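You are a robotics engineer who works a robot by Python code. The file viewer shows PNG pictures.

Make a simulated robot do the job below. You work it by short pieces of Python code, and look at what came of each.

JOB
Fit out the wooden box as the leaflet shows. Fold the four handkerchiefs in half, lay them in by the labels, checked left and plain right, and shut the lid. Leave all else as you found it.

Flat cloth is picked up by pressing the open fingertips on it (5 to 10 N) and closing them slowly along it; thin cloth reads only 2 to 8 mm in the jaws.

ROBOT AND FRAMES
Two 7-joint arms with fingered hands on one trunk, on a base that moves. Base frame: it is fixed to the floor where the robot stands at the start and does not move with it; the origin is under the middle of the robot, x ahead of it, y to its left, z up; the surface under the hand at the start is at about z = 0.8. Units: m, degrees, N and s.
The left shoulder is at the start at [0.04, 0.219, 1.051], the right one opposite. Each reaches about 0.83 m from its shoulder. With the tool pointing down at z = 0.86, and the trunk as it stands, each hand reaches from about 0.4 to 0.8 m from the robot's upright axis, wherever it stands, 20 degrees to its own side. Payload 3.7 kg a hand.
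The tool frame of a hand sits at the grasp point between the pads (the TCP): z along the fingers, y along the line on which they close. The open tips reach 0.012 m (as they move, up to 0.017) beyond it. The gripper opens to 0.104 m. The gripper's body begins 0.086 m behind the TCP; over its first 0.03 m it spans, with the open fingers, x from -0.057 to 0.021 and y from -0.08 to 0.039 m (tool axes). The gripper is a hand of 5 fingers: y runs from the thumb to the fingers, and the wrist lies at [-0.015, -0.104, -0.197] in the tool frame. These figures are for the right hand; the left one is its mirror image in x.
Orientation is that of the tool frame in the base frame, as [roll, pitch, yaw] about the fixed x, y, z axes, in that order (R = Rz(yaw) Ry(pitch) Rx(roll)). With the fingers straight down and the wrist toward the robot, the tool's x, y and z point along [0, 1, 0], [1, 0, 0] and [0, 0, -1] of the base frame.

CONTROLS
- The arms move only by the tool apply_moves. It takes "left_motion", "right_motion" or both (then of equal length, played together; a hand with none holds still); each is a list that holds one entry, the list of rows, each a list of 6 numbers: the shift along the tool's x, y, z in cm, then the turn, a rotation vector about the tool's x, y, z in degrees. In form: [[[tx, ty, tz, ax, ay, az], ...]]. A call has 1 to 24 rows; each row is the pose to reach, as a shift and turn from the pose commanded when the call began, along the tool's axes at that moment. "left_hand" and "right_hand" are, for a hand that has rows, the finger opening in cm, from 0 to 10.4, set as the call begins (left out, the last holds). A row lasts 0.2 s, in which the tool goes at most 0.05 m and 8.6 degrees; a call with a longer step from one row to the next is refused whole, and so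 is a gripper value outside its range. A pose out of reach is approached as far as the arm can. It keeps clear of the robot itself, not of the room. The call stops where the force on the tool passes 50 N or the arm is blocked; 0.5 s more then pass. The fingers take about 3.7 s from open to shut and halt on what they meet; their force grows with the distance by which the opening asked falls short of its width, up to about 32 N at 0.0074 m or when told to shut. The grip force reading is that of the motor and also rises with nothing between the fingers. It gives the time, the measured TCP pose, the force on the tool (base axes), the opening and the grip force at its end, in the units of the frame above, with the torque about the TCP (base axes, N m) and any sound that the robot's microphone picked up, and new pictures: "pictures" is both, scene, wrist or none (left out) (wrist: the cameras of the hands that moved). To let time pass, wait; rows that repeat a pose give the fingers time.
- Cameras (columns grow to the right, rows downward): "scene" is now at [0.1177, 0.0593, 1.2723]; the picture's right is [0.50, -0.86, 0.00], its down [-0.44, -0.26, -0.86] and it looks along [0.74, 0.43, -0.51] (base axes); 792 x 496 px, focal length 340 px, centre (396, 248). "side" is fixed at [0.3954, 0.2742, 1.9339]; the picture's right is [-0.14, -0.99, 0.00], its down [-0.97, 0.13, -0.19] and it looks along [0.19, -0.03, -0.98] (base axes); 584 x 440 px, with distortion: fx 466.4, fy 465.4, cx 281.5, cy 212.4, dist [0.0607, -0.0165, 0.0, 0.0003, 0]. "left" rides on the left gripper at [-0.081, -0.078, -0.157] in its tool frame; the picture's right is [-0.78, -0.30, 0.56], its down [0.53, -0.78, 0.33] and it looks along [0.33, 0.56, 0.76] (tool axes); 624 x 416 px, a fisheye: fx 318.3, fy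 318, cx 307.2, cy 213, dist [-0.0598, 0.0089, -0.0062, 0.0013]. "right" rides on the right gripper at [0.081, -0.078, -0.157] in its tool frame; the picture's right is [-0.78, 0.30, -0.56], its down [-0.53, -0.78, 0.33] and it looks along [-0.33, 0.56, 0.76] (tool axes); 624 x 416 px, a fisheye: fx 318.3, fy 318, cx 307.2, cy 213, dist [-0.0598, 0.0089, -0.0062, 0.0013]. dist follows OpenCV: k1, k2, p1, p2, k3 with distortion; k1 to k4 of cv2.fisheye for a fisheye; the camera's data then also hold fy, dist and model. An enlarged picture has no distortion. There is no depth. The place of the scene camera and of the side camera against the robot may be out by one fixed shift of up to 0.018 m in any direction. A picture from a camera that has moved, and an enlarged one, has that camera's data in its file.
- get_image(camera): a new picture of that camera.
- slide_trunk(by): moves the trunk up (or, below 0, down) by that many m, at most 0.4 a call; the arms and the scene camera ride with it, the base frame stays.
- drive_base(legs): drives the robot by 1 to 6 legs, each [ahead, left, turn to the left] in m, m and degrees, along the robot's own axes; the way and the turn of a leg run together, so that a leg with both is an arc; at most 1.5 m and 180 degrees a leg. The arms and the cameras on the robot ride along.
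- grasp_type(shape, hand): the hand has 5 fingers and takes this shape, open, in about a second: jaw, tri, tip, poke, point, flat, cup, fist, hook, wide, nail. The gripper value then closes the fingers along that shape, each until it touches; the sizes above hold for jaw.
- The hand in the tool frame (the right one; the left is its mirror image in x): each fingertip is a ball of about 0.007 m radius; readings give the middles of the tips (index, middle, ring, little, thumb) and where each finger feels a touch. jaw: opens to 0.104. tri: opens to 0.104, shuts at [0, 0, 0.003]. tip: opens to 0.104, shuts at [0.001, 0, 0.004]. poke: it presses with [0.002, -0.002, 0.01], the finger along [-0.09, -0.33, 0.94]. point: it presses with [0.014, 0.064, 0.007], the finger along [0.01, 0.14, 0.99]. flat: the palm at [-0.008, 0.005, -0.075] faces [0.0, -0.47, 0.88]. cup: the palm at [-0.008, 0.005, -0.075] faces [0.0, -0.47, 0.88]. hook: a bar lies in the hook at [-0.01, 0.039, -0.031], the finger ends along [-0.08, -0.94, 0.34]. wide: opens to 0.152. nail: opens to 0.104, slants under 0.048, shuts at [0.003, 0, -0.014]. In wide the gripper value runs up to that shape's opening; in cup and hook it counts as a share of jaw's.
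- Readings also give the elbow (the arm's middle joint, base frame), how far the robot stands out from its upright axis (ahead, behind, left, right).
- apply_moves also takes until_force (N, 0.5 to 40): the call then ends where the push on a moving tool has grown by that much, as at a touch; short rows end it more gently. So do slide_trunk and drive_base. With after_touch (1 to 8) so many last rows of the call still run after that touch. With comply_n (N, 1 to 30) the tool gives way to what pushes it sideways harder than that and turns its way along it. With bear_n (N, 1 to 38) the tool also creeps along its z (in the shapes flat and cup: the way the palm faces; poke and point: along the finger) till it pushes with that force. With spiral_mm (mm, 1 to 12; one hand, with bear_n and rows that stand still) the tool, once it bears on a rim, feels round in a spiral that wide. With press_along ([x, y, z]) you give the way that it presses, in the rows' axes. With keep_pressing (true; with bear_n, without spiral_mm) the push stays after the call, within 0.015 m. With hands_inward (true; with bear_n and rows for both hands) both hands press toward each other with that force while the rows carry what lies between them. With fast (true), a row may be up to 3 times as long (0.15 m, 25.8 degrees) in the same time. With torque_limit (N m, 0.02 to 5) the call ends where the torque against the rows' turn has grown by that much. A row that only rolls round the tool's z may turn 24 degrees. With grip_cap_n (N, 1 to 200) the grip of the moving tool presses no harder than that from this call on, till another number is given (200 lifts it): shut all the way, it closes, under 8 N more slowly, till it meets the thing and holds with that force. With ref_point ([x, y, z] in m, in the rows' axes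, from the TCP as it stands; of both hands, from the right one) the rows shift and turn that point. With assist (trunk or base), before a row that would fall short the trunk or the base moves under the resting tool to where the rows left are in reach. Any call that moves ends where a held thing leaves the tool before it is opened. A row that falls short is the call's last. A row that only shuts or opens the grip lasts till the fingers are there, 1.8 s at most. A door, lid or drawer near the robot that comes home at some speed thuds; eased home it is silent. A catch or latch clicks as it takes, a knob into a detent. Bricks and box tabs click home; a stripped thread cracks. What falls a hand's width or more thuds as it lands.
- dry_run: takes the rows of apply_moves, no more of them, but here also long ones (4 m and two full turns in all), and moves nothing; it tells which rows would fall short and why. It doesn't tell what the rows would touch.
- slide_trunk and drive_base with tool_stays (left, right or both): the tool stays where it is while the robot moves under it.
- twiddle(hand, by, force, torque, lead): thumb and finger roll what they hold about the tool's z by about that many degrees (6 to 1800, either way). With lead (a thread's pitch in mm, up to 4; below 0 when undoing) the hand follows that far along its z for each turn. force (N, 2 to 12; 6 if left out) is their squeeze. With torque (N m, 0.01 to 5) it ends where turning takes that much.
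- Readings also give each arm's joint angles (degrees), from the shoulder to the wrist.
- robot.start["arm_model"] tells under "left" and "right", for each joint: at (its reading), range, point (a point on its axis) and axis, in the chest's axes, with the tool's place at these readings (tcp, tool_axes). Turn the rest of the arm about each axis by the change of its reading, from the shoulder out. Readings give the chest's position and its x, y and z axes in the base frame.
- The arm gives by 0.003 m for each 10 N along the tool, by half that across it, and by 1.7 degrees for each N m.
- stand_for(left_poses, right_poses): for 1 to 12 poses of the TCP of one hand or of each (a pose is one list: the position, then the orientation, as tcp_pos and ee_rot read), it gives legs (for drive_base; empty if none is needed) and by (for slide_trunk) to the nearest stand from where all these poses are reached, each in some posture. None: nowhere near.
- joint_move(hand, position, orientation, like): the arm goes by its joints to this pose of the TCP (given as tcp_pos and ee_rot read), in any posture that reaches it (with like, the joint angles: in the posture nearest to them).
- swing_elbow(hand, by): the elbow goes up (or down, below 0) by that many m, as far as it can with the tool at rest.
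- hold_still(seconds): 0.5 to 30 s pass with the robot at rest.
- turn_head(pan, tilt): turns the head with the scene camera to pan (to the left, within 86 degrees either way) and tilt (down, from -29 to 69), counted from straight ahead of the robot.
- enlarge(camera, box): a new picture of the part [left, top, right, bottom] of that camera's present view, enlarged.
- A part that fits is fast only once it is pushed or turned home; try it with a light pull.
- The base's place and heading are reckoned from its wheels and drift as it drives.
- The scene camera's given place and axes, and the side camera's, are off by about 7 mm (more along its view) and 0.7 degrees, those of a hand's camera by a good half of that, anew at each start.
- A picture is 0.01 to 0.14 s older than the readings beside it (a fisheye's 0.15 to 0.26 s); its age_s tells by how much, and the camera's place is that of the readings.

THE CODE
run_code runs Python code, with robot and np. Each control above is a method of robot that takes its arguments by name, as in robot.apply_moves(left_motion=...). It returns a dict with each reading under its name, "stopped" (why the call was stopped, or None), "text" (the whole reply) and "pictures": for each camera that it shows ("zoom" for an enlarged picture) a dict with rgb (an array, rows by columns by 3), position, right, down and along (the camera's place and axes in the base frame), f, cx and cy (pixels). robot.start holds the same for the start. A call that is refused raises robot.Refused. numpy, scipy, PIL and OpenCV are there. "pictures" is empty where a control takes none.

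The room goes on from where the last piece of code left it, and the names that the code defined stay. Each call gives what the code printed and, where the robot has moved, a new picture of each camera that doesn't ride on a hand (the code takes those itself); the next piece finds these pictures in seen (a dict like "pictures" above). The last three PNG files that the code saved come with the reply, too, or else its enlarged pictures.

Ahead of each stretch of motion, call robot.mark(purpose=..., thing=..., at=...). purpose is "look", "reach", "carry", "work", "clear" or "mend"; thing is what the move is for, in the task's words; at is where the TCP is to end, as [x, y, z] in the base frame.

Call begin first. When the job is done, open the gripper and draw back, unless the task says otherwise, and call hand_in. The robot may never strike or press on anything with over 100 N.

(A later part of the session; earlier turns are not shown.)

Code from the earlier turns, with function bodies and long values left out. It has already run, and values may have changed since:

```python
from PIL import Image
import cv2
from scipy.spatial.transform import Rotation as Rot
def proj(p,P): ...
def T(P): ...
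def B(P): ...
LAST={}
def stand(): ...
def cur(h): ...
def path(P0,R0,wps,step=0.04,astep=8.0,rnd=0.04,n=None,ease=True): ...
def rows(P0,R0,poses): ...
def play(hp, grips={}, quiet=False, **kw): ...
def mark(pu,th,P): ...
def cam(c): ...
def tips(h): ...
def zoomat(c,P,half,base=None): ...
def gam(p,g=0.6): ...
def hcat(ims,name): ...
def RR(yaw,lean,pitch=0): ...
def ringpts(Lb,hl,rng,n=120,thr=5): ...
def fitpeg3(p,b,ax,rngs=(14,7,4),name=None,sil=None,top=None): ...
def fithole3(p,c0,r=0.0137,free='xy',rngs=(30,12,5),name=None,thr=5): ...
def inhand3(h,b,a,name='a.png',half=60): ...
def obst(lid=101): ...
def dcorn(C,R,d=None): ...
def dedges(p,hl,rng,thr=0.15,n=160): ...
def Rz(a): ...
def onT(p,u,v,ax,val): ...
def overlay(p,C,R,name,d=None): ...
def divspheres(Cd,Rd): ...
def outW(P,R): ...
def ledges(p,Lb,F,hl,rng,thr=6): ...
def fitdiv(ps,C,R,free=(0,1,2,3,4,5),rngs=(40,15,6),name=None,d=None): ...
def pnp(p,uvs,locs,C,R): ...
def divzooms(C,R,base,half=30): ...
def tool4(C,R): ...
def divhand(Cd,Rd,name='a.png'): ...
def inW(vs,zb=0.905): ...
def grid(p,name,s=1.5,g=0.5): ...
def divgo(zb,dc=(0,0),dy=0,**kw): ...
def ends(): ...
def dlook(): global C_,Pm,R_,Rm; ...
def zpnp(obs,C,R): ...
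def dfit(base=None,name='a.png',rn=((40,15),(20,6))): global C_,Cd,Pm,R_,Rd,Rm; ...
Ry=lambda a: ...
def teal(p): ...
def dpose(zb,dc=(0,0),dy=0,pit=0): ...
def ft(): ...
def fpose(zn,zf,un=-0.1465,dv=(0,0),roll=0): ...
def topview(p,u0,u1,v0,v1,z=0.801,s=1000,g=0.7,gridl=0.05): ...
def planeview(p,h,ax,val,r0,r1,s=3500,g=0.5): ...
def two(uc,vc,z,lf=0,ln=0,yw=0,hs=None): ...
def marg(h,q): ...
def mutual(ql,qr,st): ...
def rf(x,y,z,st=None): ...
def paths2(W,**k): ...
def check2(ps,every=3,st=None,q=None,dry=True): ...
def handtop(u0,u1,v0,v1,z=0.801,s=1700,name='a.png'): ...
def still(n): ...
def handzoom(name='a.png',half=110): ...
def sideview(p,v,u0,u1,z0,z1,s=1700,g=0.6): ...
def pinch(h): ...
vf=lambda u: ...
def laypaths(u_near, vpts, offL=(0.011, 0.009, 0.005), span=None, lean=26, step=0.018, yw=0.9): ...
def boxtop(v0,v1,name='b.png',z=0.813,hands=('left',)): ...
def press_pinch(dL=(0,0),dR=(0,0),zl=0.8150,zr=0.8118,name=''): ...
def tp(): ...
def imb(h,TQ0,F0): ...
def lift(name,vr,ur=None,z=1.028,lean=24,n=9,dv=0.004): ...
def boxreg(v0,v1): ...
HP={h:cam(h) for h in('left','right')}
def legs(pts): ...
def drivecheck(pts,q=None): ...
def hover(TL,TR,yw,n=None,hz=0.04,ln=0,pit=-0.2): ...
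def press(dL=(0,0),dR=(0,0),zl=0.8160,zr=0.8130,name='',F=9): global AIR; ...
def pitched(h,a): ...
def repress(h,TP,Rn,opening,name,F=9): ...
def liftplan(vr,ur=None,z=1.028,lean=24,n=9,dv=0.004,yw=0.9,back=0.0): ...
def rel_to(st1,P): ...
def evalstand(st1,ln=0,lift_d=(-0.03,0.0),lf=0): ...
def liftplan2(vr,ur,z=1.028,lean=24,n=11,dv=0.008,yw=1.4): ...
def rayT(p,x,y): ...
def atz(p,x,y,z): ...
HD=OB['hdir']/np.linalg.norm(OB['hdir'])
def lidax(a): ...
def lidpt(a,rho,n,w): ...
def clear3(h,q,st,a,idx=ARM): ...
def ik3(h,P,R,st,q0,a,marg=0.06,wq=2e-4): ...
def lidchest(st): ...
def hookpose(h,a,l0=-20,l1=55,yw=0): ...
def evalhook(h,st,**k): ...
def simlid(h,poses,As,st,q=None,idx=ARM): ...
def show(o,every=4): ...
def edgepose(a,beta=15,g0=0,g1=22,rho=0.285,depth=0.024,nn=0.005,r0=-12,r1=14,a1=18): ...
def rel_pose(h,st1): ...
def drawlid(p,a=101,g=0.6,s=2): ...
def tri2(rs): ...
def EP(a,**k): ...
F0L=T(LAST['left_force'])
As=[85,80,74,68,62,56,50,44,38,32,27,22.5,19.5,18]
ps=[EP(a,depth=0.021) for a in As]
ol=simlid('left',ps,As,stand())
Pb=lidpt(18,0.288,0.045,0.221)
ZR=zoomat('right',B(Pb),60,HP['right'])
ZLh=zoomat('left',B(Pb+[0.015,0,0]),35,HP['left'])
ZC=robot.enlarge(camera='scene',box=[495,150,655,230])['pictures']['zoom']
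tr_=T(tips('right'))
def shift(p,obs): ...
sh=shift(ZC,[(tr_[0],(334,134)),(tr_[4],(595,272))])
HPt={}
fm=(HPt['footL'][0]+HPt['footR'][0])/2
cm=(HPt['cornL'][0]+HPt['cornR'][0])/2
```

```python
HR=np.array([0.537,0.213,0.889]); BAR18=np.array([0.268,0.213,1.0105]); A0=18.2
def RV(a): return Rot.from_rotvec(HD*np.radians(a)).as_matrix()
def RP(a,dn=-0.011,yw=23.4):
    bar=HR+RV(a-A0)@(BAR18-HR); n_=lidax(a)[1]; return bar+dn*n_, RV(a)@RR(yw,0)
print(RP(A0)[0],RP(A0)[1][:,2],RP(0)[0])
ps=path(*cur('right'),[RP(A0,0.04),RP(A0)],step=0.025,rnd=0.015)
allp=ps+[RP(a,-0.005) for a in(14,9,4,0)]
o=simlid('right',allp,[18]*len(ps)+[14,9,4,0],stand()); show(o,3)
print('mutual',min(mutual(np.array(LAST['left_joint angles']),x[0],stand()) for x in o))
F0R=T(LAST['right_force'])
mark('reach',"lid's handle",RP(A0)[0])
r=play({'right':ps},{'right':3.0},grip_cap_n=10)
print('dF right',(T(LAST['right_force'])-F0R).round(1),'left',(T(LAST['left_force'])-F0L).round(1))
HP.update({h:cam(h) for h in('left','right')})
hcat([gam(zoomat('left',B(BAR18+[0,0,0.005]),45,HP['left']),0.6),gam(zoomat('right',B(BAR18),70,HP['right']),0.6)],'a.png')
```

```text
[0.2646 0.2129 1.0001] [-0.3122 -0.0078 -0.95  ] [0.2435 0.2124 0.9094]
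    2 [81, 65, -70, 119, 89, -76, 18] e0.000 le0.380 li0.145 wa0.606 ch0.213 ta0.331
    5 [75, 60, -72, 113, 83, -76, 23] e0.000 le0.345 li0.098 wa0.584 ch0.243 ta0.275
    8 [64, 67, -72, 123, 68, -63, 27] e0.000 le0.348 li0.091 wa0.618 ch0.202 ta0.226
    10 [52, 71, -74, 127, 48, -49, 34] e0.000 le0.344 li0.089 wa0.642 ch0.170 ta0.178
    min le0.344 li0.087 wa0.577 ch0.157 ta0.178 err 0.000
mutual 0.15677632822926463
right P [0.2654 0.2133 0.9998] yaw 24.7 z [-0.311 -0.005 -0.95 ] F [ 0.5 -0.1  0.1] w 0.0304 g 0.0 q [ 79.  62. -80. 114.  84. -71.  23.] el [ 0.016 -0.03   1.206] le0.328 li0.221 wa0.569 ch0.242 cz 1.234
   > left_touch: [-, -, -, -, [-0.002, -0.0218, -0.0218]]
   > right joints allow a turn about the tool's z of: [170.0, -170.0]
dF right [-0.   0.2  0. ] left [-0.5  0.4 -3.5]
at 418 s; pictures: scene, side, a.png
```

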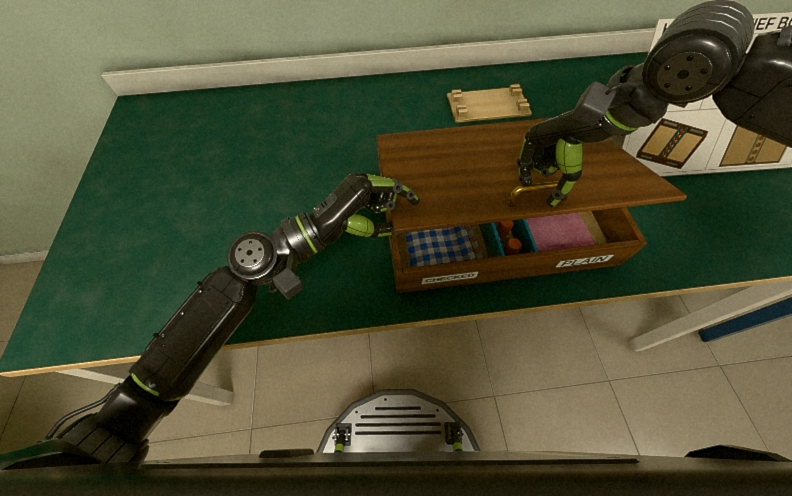

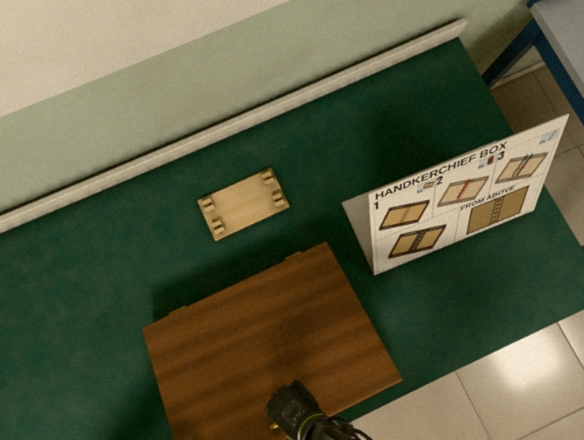

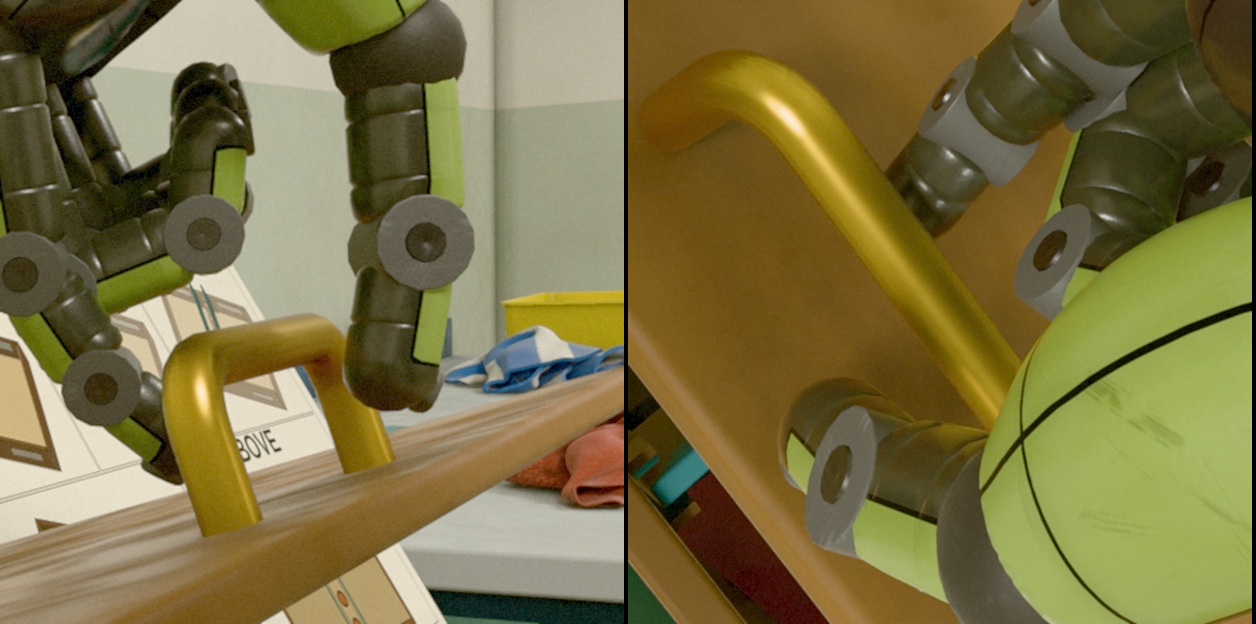

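```python
mark('work','shut the lid',RP(0,-0.004)[0])
r=play({'right':[cur('right')]},{'right':0},grip_cap_n=14); tp()
print('dF right',(T(LAST['right_force'])-F0R).round(1),'left',(T(LAST['left_force'])-F0L).round(1))
r=play({'right':[RP(A0,-0.007),RP(A0,-0.003),RP(A0,-0.001)]}); tp()
print('dF right',(T(LAST['right_force'])-F0R).round(1),'left',(T(LAST['left_force'])-F0L).round(1))
HP.update({h:cam(h) for h in('left','right')})
hcat([gam(zoomat('left',B(BAR18+[0,0,0.005]),45,HP['left']),0.6),gam(zoomat('right',B(BAR18),70,HP['right']),0.6)],'a.png')
```

```text
right P [0.2645 0.2127 0.9997] yaw 24.7 z [-0.311 -0.005 -0.95 ] F [-0.3 -0.4 -0.1] w 0.0007 g 6.3 q [ 79.  62. -80. 114.  84. -71.  23.] el [ 0.016 -0.031  1.206] le0.328 li0.222 wa0.570 ch0.241 cz 1.234
   > left_mean force: [-2.49, 2.28, -3.69]
   > left_touch: [-, -, -, -, [-0.0027, -0.0213, -0.0224]]
   > right_mean force: [0.67, 0.01, -0.11]
   > right_touch: [-, -, -, -, [-0.0019, -0.0037, -0.0085]]
   > right joints allow a turn about the tool's z of: [170.0, -170.0]
[[[-0.0007, 0.0188, 0.0043], [0.0008, -0.0191, 0.003]], [[0.0009, 0.0077, 0.0038], [0.0011, -0.0068, 0.0027]]]
dF right [-0.8 -0.1 -0.2] left [-0.2  0.9 -3.5]
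right P [0.2683 0.2115 1.0069] yaw 24.5 z [-0.313 -0.005 -0.95 ] F [ 0.4  1.  -6. ] w 0.0018 g 13.6 q [ 80.  61. -79. 113.  85. -72.  23.] el [ 0.018 -0.029  1.208] le0.327 li0.219 wa0.566 ch0.244 cz 1.234
   > left_touch: [-, [0.0109, -0.0012, -0.0273], -, -, -]
   > right_touch: [[0.0039, 0.0046, -0.0035], -, -, -, [0.0007, -0.0021, -0.003]]
   > right joints allow a turn about the tool's z of: [170.0, -170.0]
[[[-0.0007, 0.0188, 0.0043], [0.0008, -0.0191, 0.003]], [[0.0029, 0.0051, 0.004], [0.0021, -0.0043, 0.0028]]]
dF right [-0.2  1.4 -6.1] left [0.1 0.3 1.5]
at 421 s; pictures: scene, side, a.png
```

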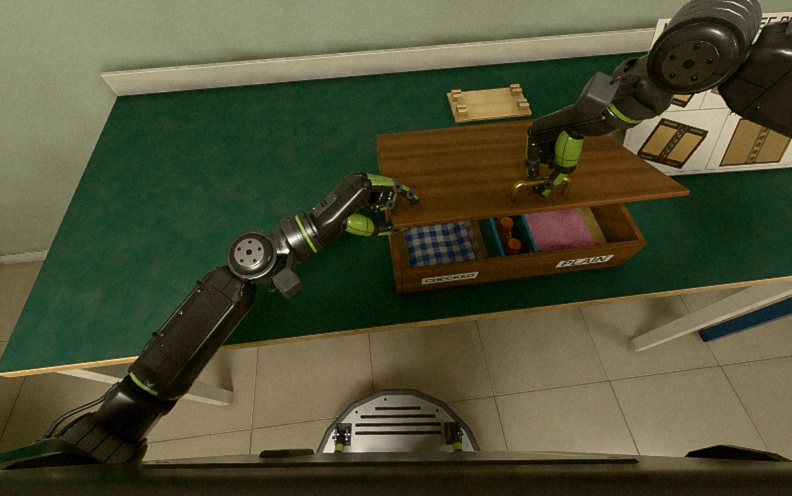

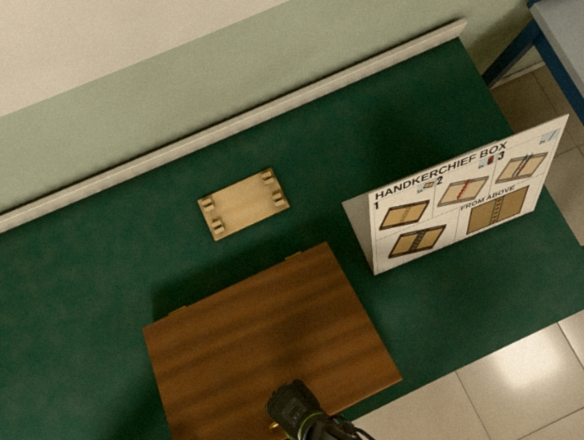

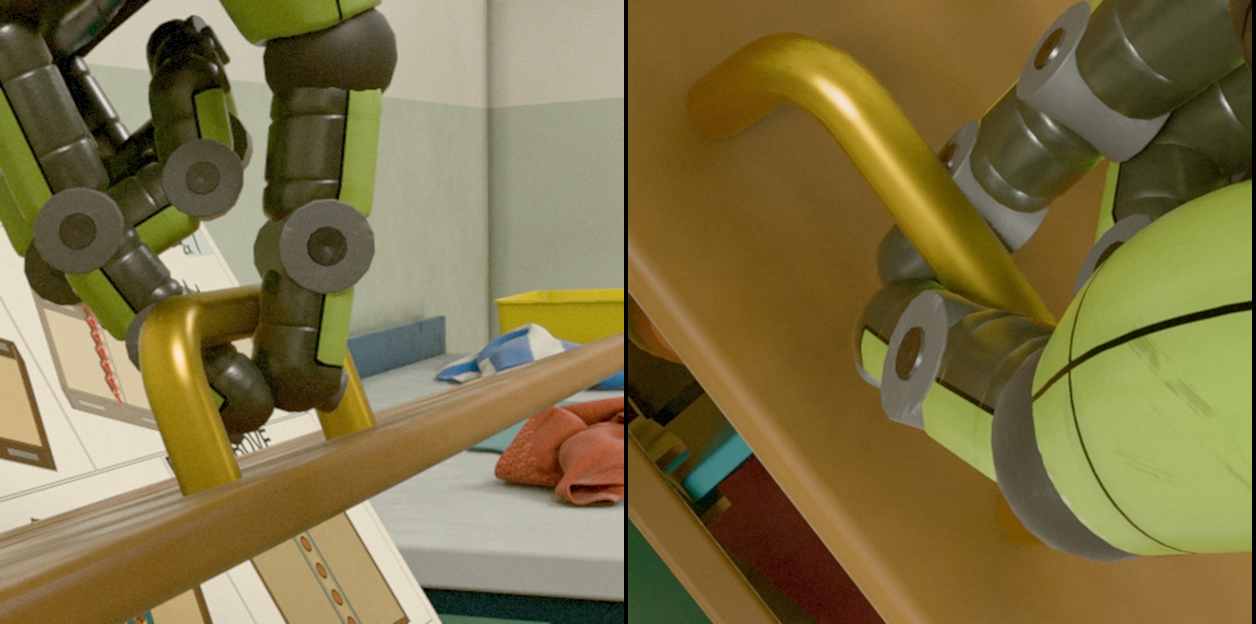

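```python
P,R=cur('left')
pr=[RP(A0,-0.001)]*3+[RP(a,dn) for a,dn in((17.5,-0.003),(15.2,-0.005),(12.2,-0.006),(9,-0.006),(6.2,-0.006),(4,-0.006),(2.5,-0.006),(1.5,-0.006),(0.7,-0.006),(0,-0.006),(0,-0.0085),(0,-0.0105))]
n=len(pr)
pl=[(P-R[:,2]*d,R) for d in(0.008,0.028,0.055)]; e=pl[-1][0]+[-0.01,0.055,0.02]
pl+=path(*pl[-1],[(e,R)],n=4); pl+=[pl[-1]]*(n-len(pl))
show(simlid('left',pl,[19]*n,stand(),idx=list(range(22))),15)
print(robot.dry_run(left_motion=[rows(*cur('left'),pl)],right_motion=[rows(*cur('right'),pr)])['text'][:40])
r=play({'left':pl,'right':pr},{'left':3.5})
print('dF right',(T(LAST['right_force'])-F0R).round(1), r.get('sound'), [k for k in r if 'sound' in k])
HP.update({h:cam(h) for h in('left','right')}); hcat([gam(HP['left'],0.6),gam(HP['right'],0.6)],'a.png')
Image.fromarray(gam(zoomat('left',B([0.25,0.4,0.89]),70,HP['left']),0.6)).save('b.png')
```

```text
14 [-5, 38, -11, 120, 118, -35, -44] e0.000 le0.638 li0.086 wa0.587 ch0.140 ta0.159
    min le0.536 li-0.014 wa0.576 ch0.134 ta0.119 err 0.000
every row is in reach
left fingertips at
left P [0.2659 0.5116 1.0279] yaw -30.9 z [ 0.022 -0.896 -0.444] F [-1.5  1.9 -0.3] w 0.0347 g 0.2 q [ -3.  39. -13. 120. 118. -34. -44.] el [-0.032  0.886  0.984] le0.635 li0.262 wa0.586 ch0.141 cz 1.234
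right P [0.2435 0.211  0.9085] yaw 23.2 z [ 0.002 -0.001 -1.   ] F [-2.  -2.1 -3.3] w 0.0021 g 13.5 q [ 62.  71. -87. 126.  46. -45.  38.] el [-0.044 -0.048  1.18 ] le0.321 li0.247 wa0.612 ch0.172 cz 1.234
   > right_touch: [[0.0093, 0.008, -0.0104], -, -, -, [0.0023, -0.0028, -0.0051]]
   > left joints allow a turn about the tool's z of: [170.0, -10.0]
   > right joints allow a turn about the tool's z of: [130.0, -210.0]
dF right [-2.5 -1.7 -3.4] None []
at 425 s; pictures: scene, side, a.png, b.png
```

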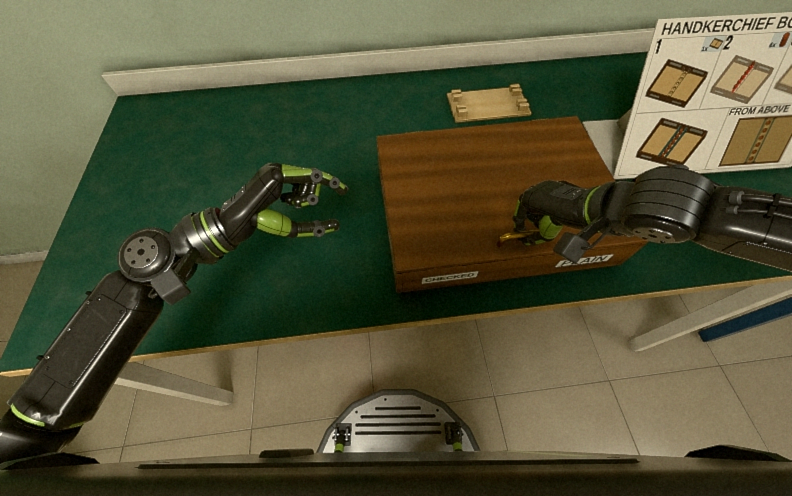

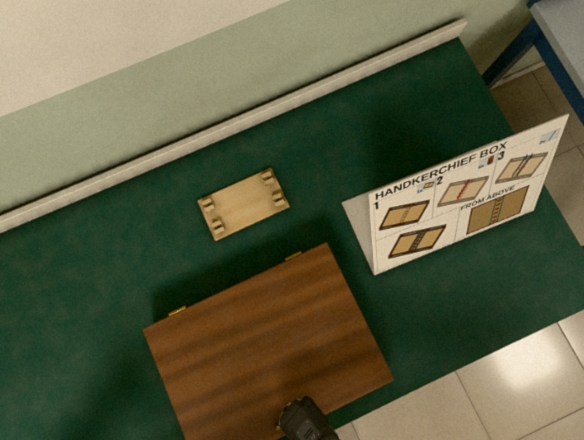

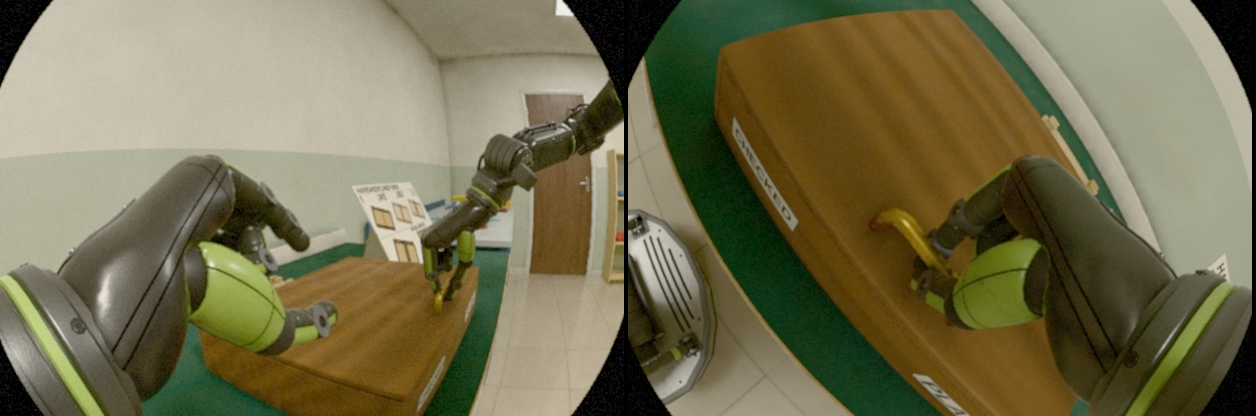

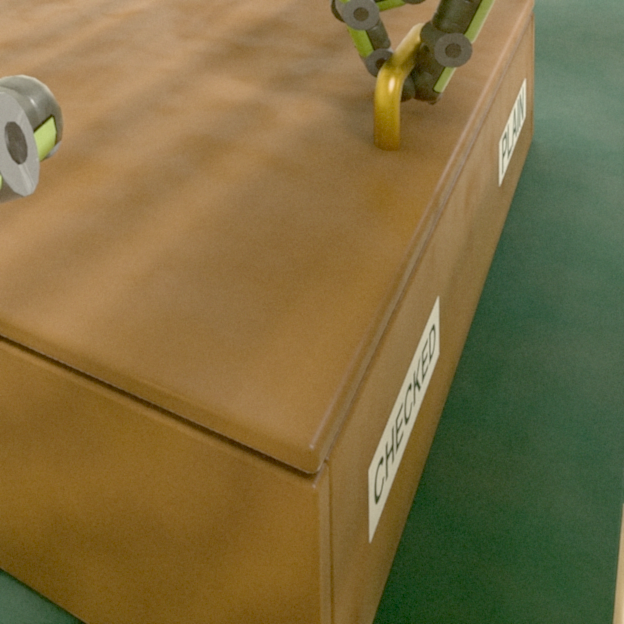

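```python
P,R=cur('right')
r=play({'right':[(P+[-0.0005,0,-0.0015],R),(P+[-0.001,0,-0.003],R)]})
print('dF right',(T(LAST['right_force'])-F0R).round(1))
P,R=cur('right'); e=np.array([0.215,0.15,1.05])
mark('clear','lid',e)
ps=[(P+[0,0,0.0005],R),(P+[0,0,0.001],R),(P+[0,0,0.002],R),(P+[0,0,0.004],R),(P+[0,0,0.012],R),(P+[0,0,0.03],R)]
ps+=path(*ps[-1],[(P+[0,0,0.06],R),(e,R)],n=5)
show(simlid('right',ps,[0]*len(ps),stand()),20)
r=play({'right':ps},{'right':3.5})
HP.update({h:cam(h) for h in('left','right')})
hcat([gam(zoomat('left',B([0.25,0.4,0.89]),70,HP['left']),0.6),gam(zoomat('right',B([0.22,0.25,0.89]),110,HP['right']),0.6)],'a.png')
zc=robot.enlarge(camera='scene',box=[360,80,680,310])['pictures']['zoom']; Image.fromarray(cv2.resize(gam(zc,0.55),None,fx=1.5,fy=1.5,interpolation=cv2.INTER_CUBIC)).save('b.png')
```

```text
right P [0.2437 0.2112 0.9073] yaw 23.2 z [ 0.004 -0.    -1.   ] F [-1.9 -2.4  0.3] w 0.0024 g 14.1 q [ 62.  71. -87. 126.  46. -45.  38.] el [-0.045 -0.047  1.179] le0.321 li0.247 wa0.612 ch0.171 cz 1.234
   > right_touch: [[0.0087, 0.0078, -0.0106], -, -, -, [0.0017, -0.0036, -0.0035]]
   > right joints allow a turn about the tool's z of: [130.0, -210.0]
dF right [-2.4 -2.1  0.2]
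    10 [68, 88, -64, 132, 82, -57, 16] e0.000 le0.382 li0.224 wa0.671 ch0.178 ta0.313
    min le0.342 li0.081 wa0.643 ch0.170 ta0.170 err 0.000
right P [0.2158 0.15   1.0501] yaw 23.5 z [ 0.003  0.001 -1.   ] F [ 0.4 -0.2  0. ] w 0.0353 g 0.1 q [ 77.  88. -74. 131.  83. -57.  15.] el [-0.124 -0.06   1.233] le0.351 li0.303 wa0.640 ch0.180 cz 1.234
   > right joints allow a turn about the tool's z of: [130.0, -200.0]
at 429 s; pictures: scene, side, a.png, b.png
```

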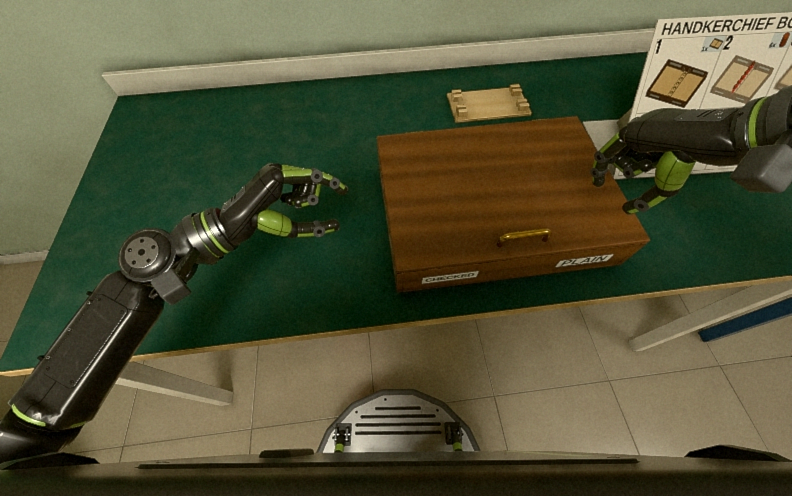

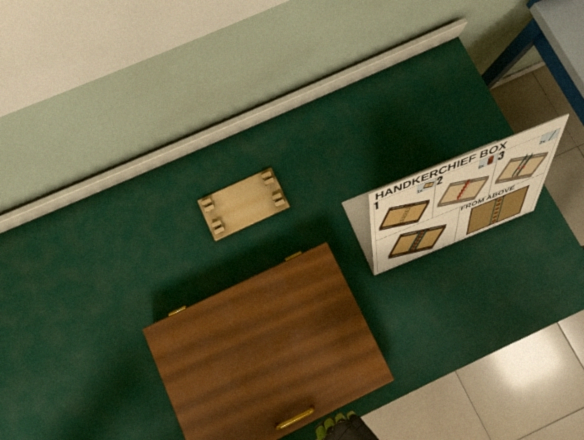

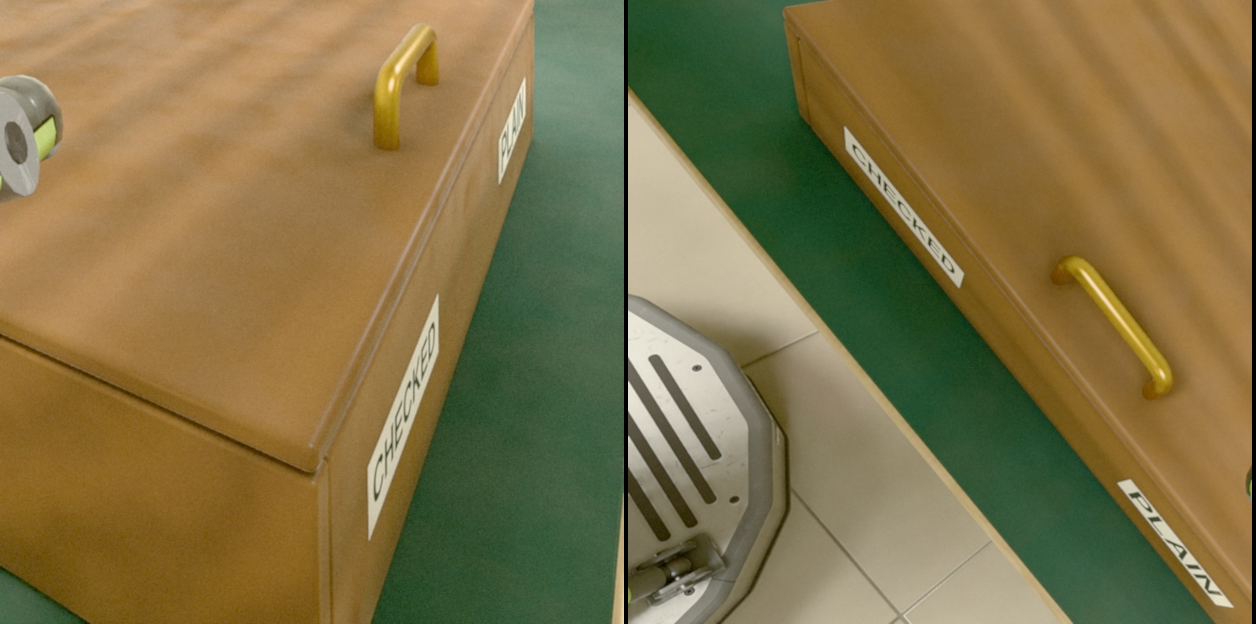

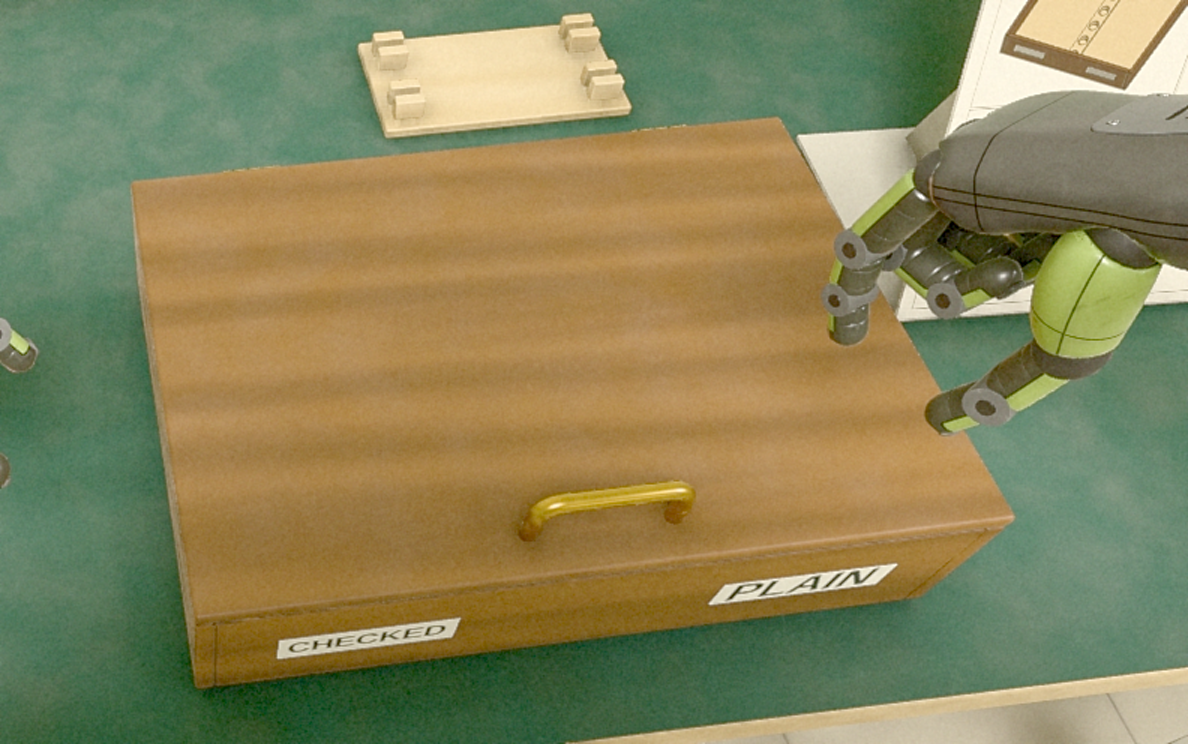

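Request:
hand_in()

```text
Handed in.
```

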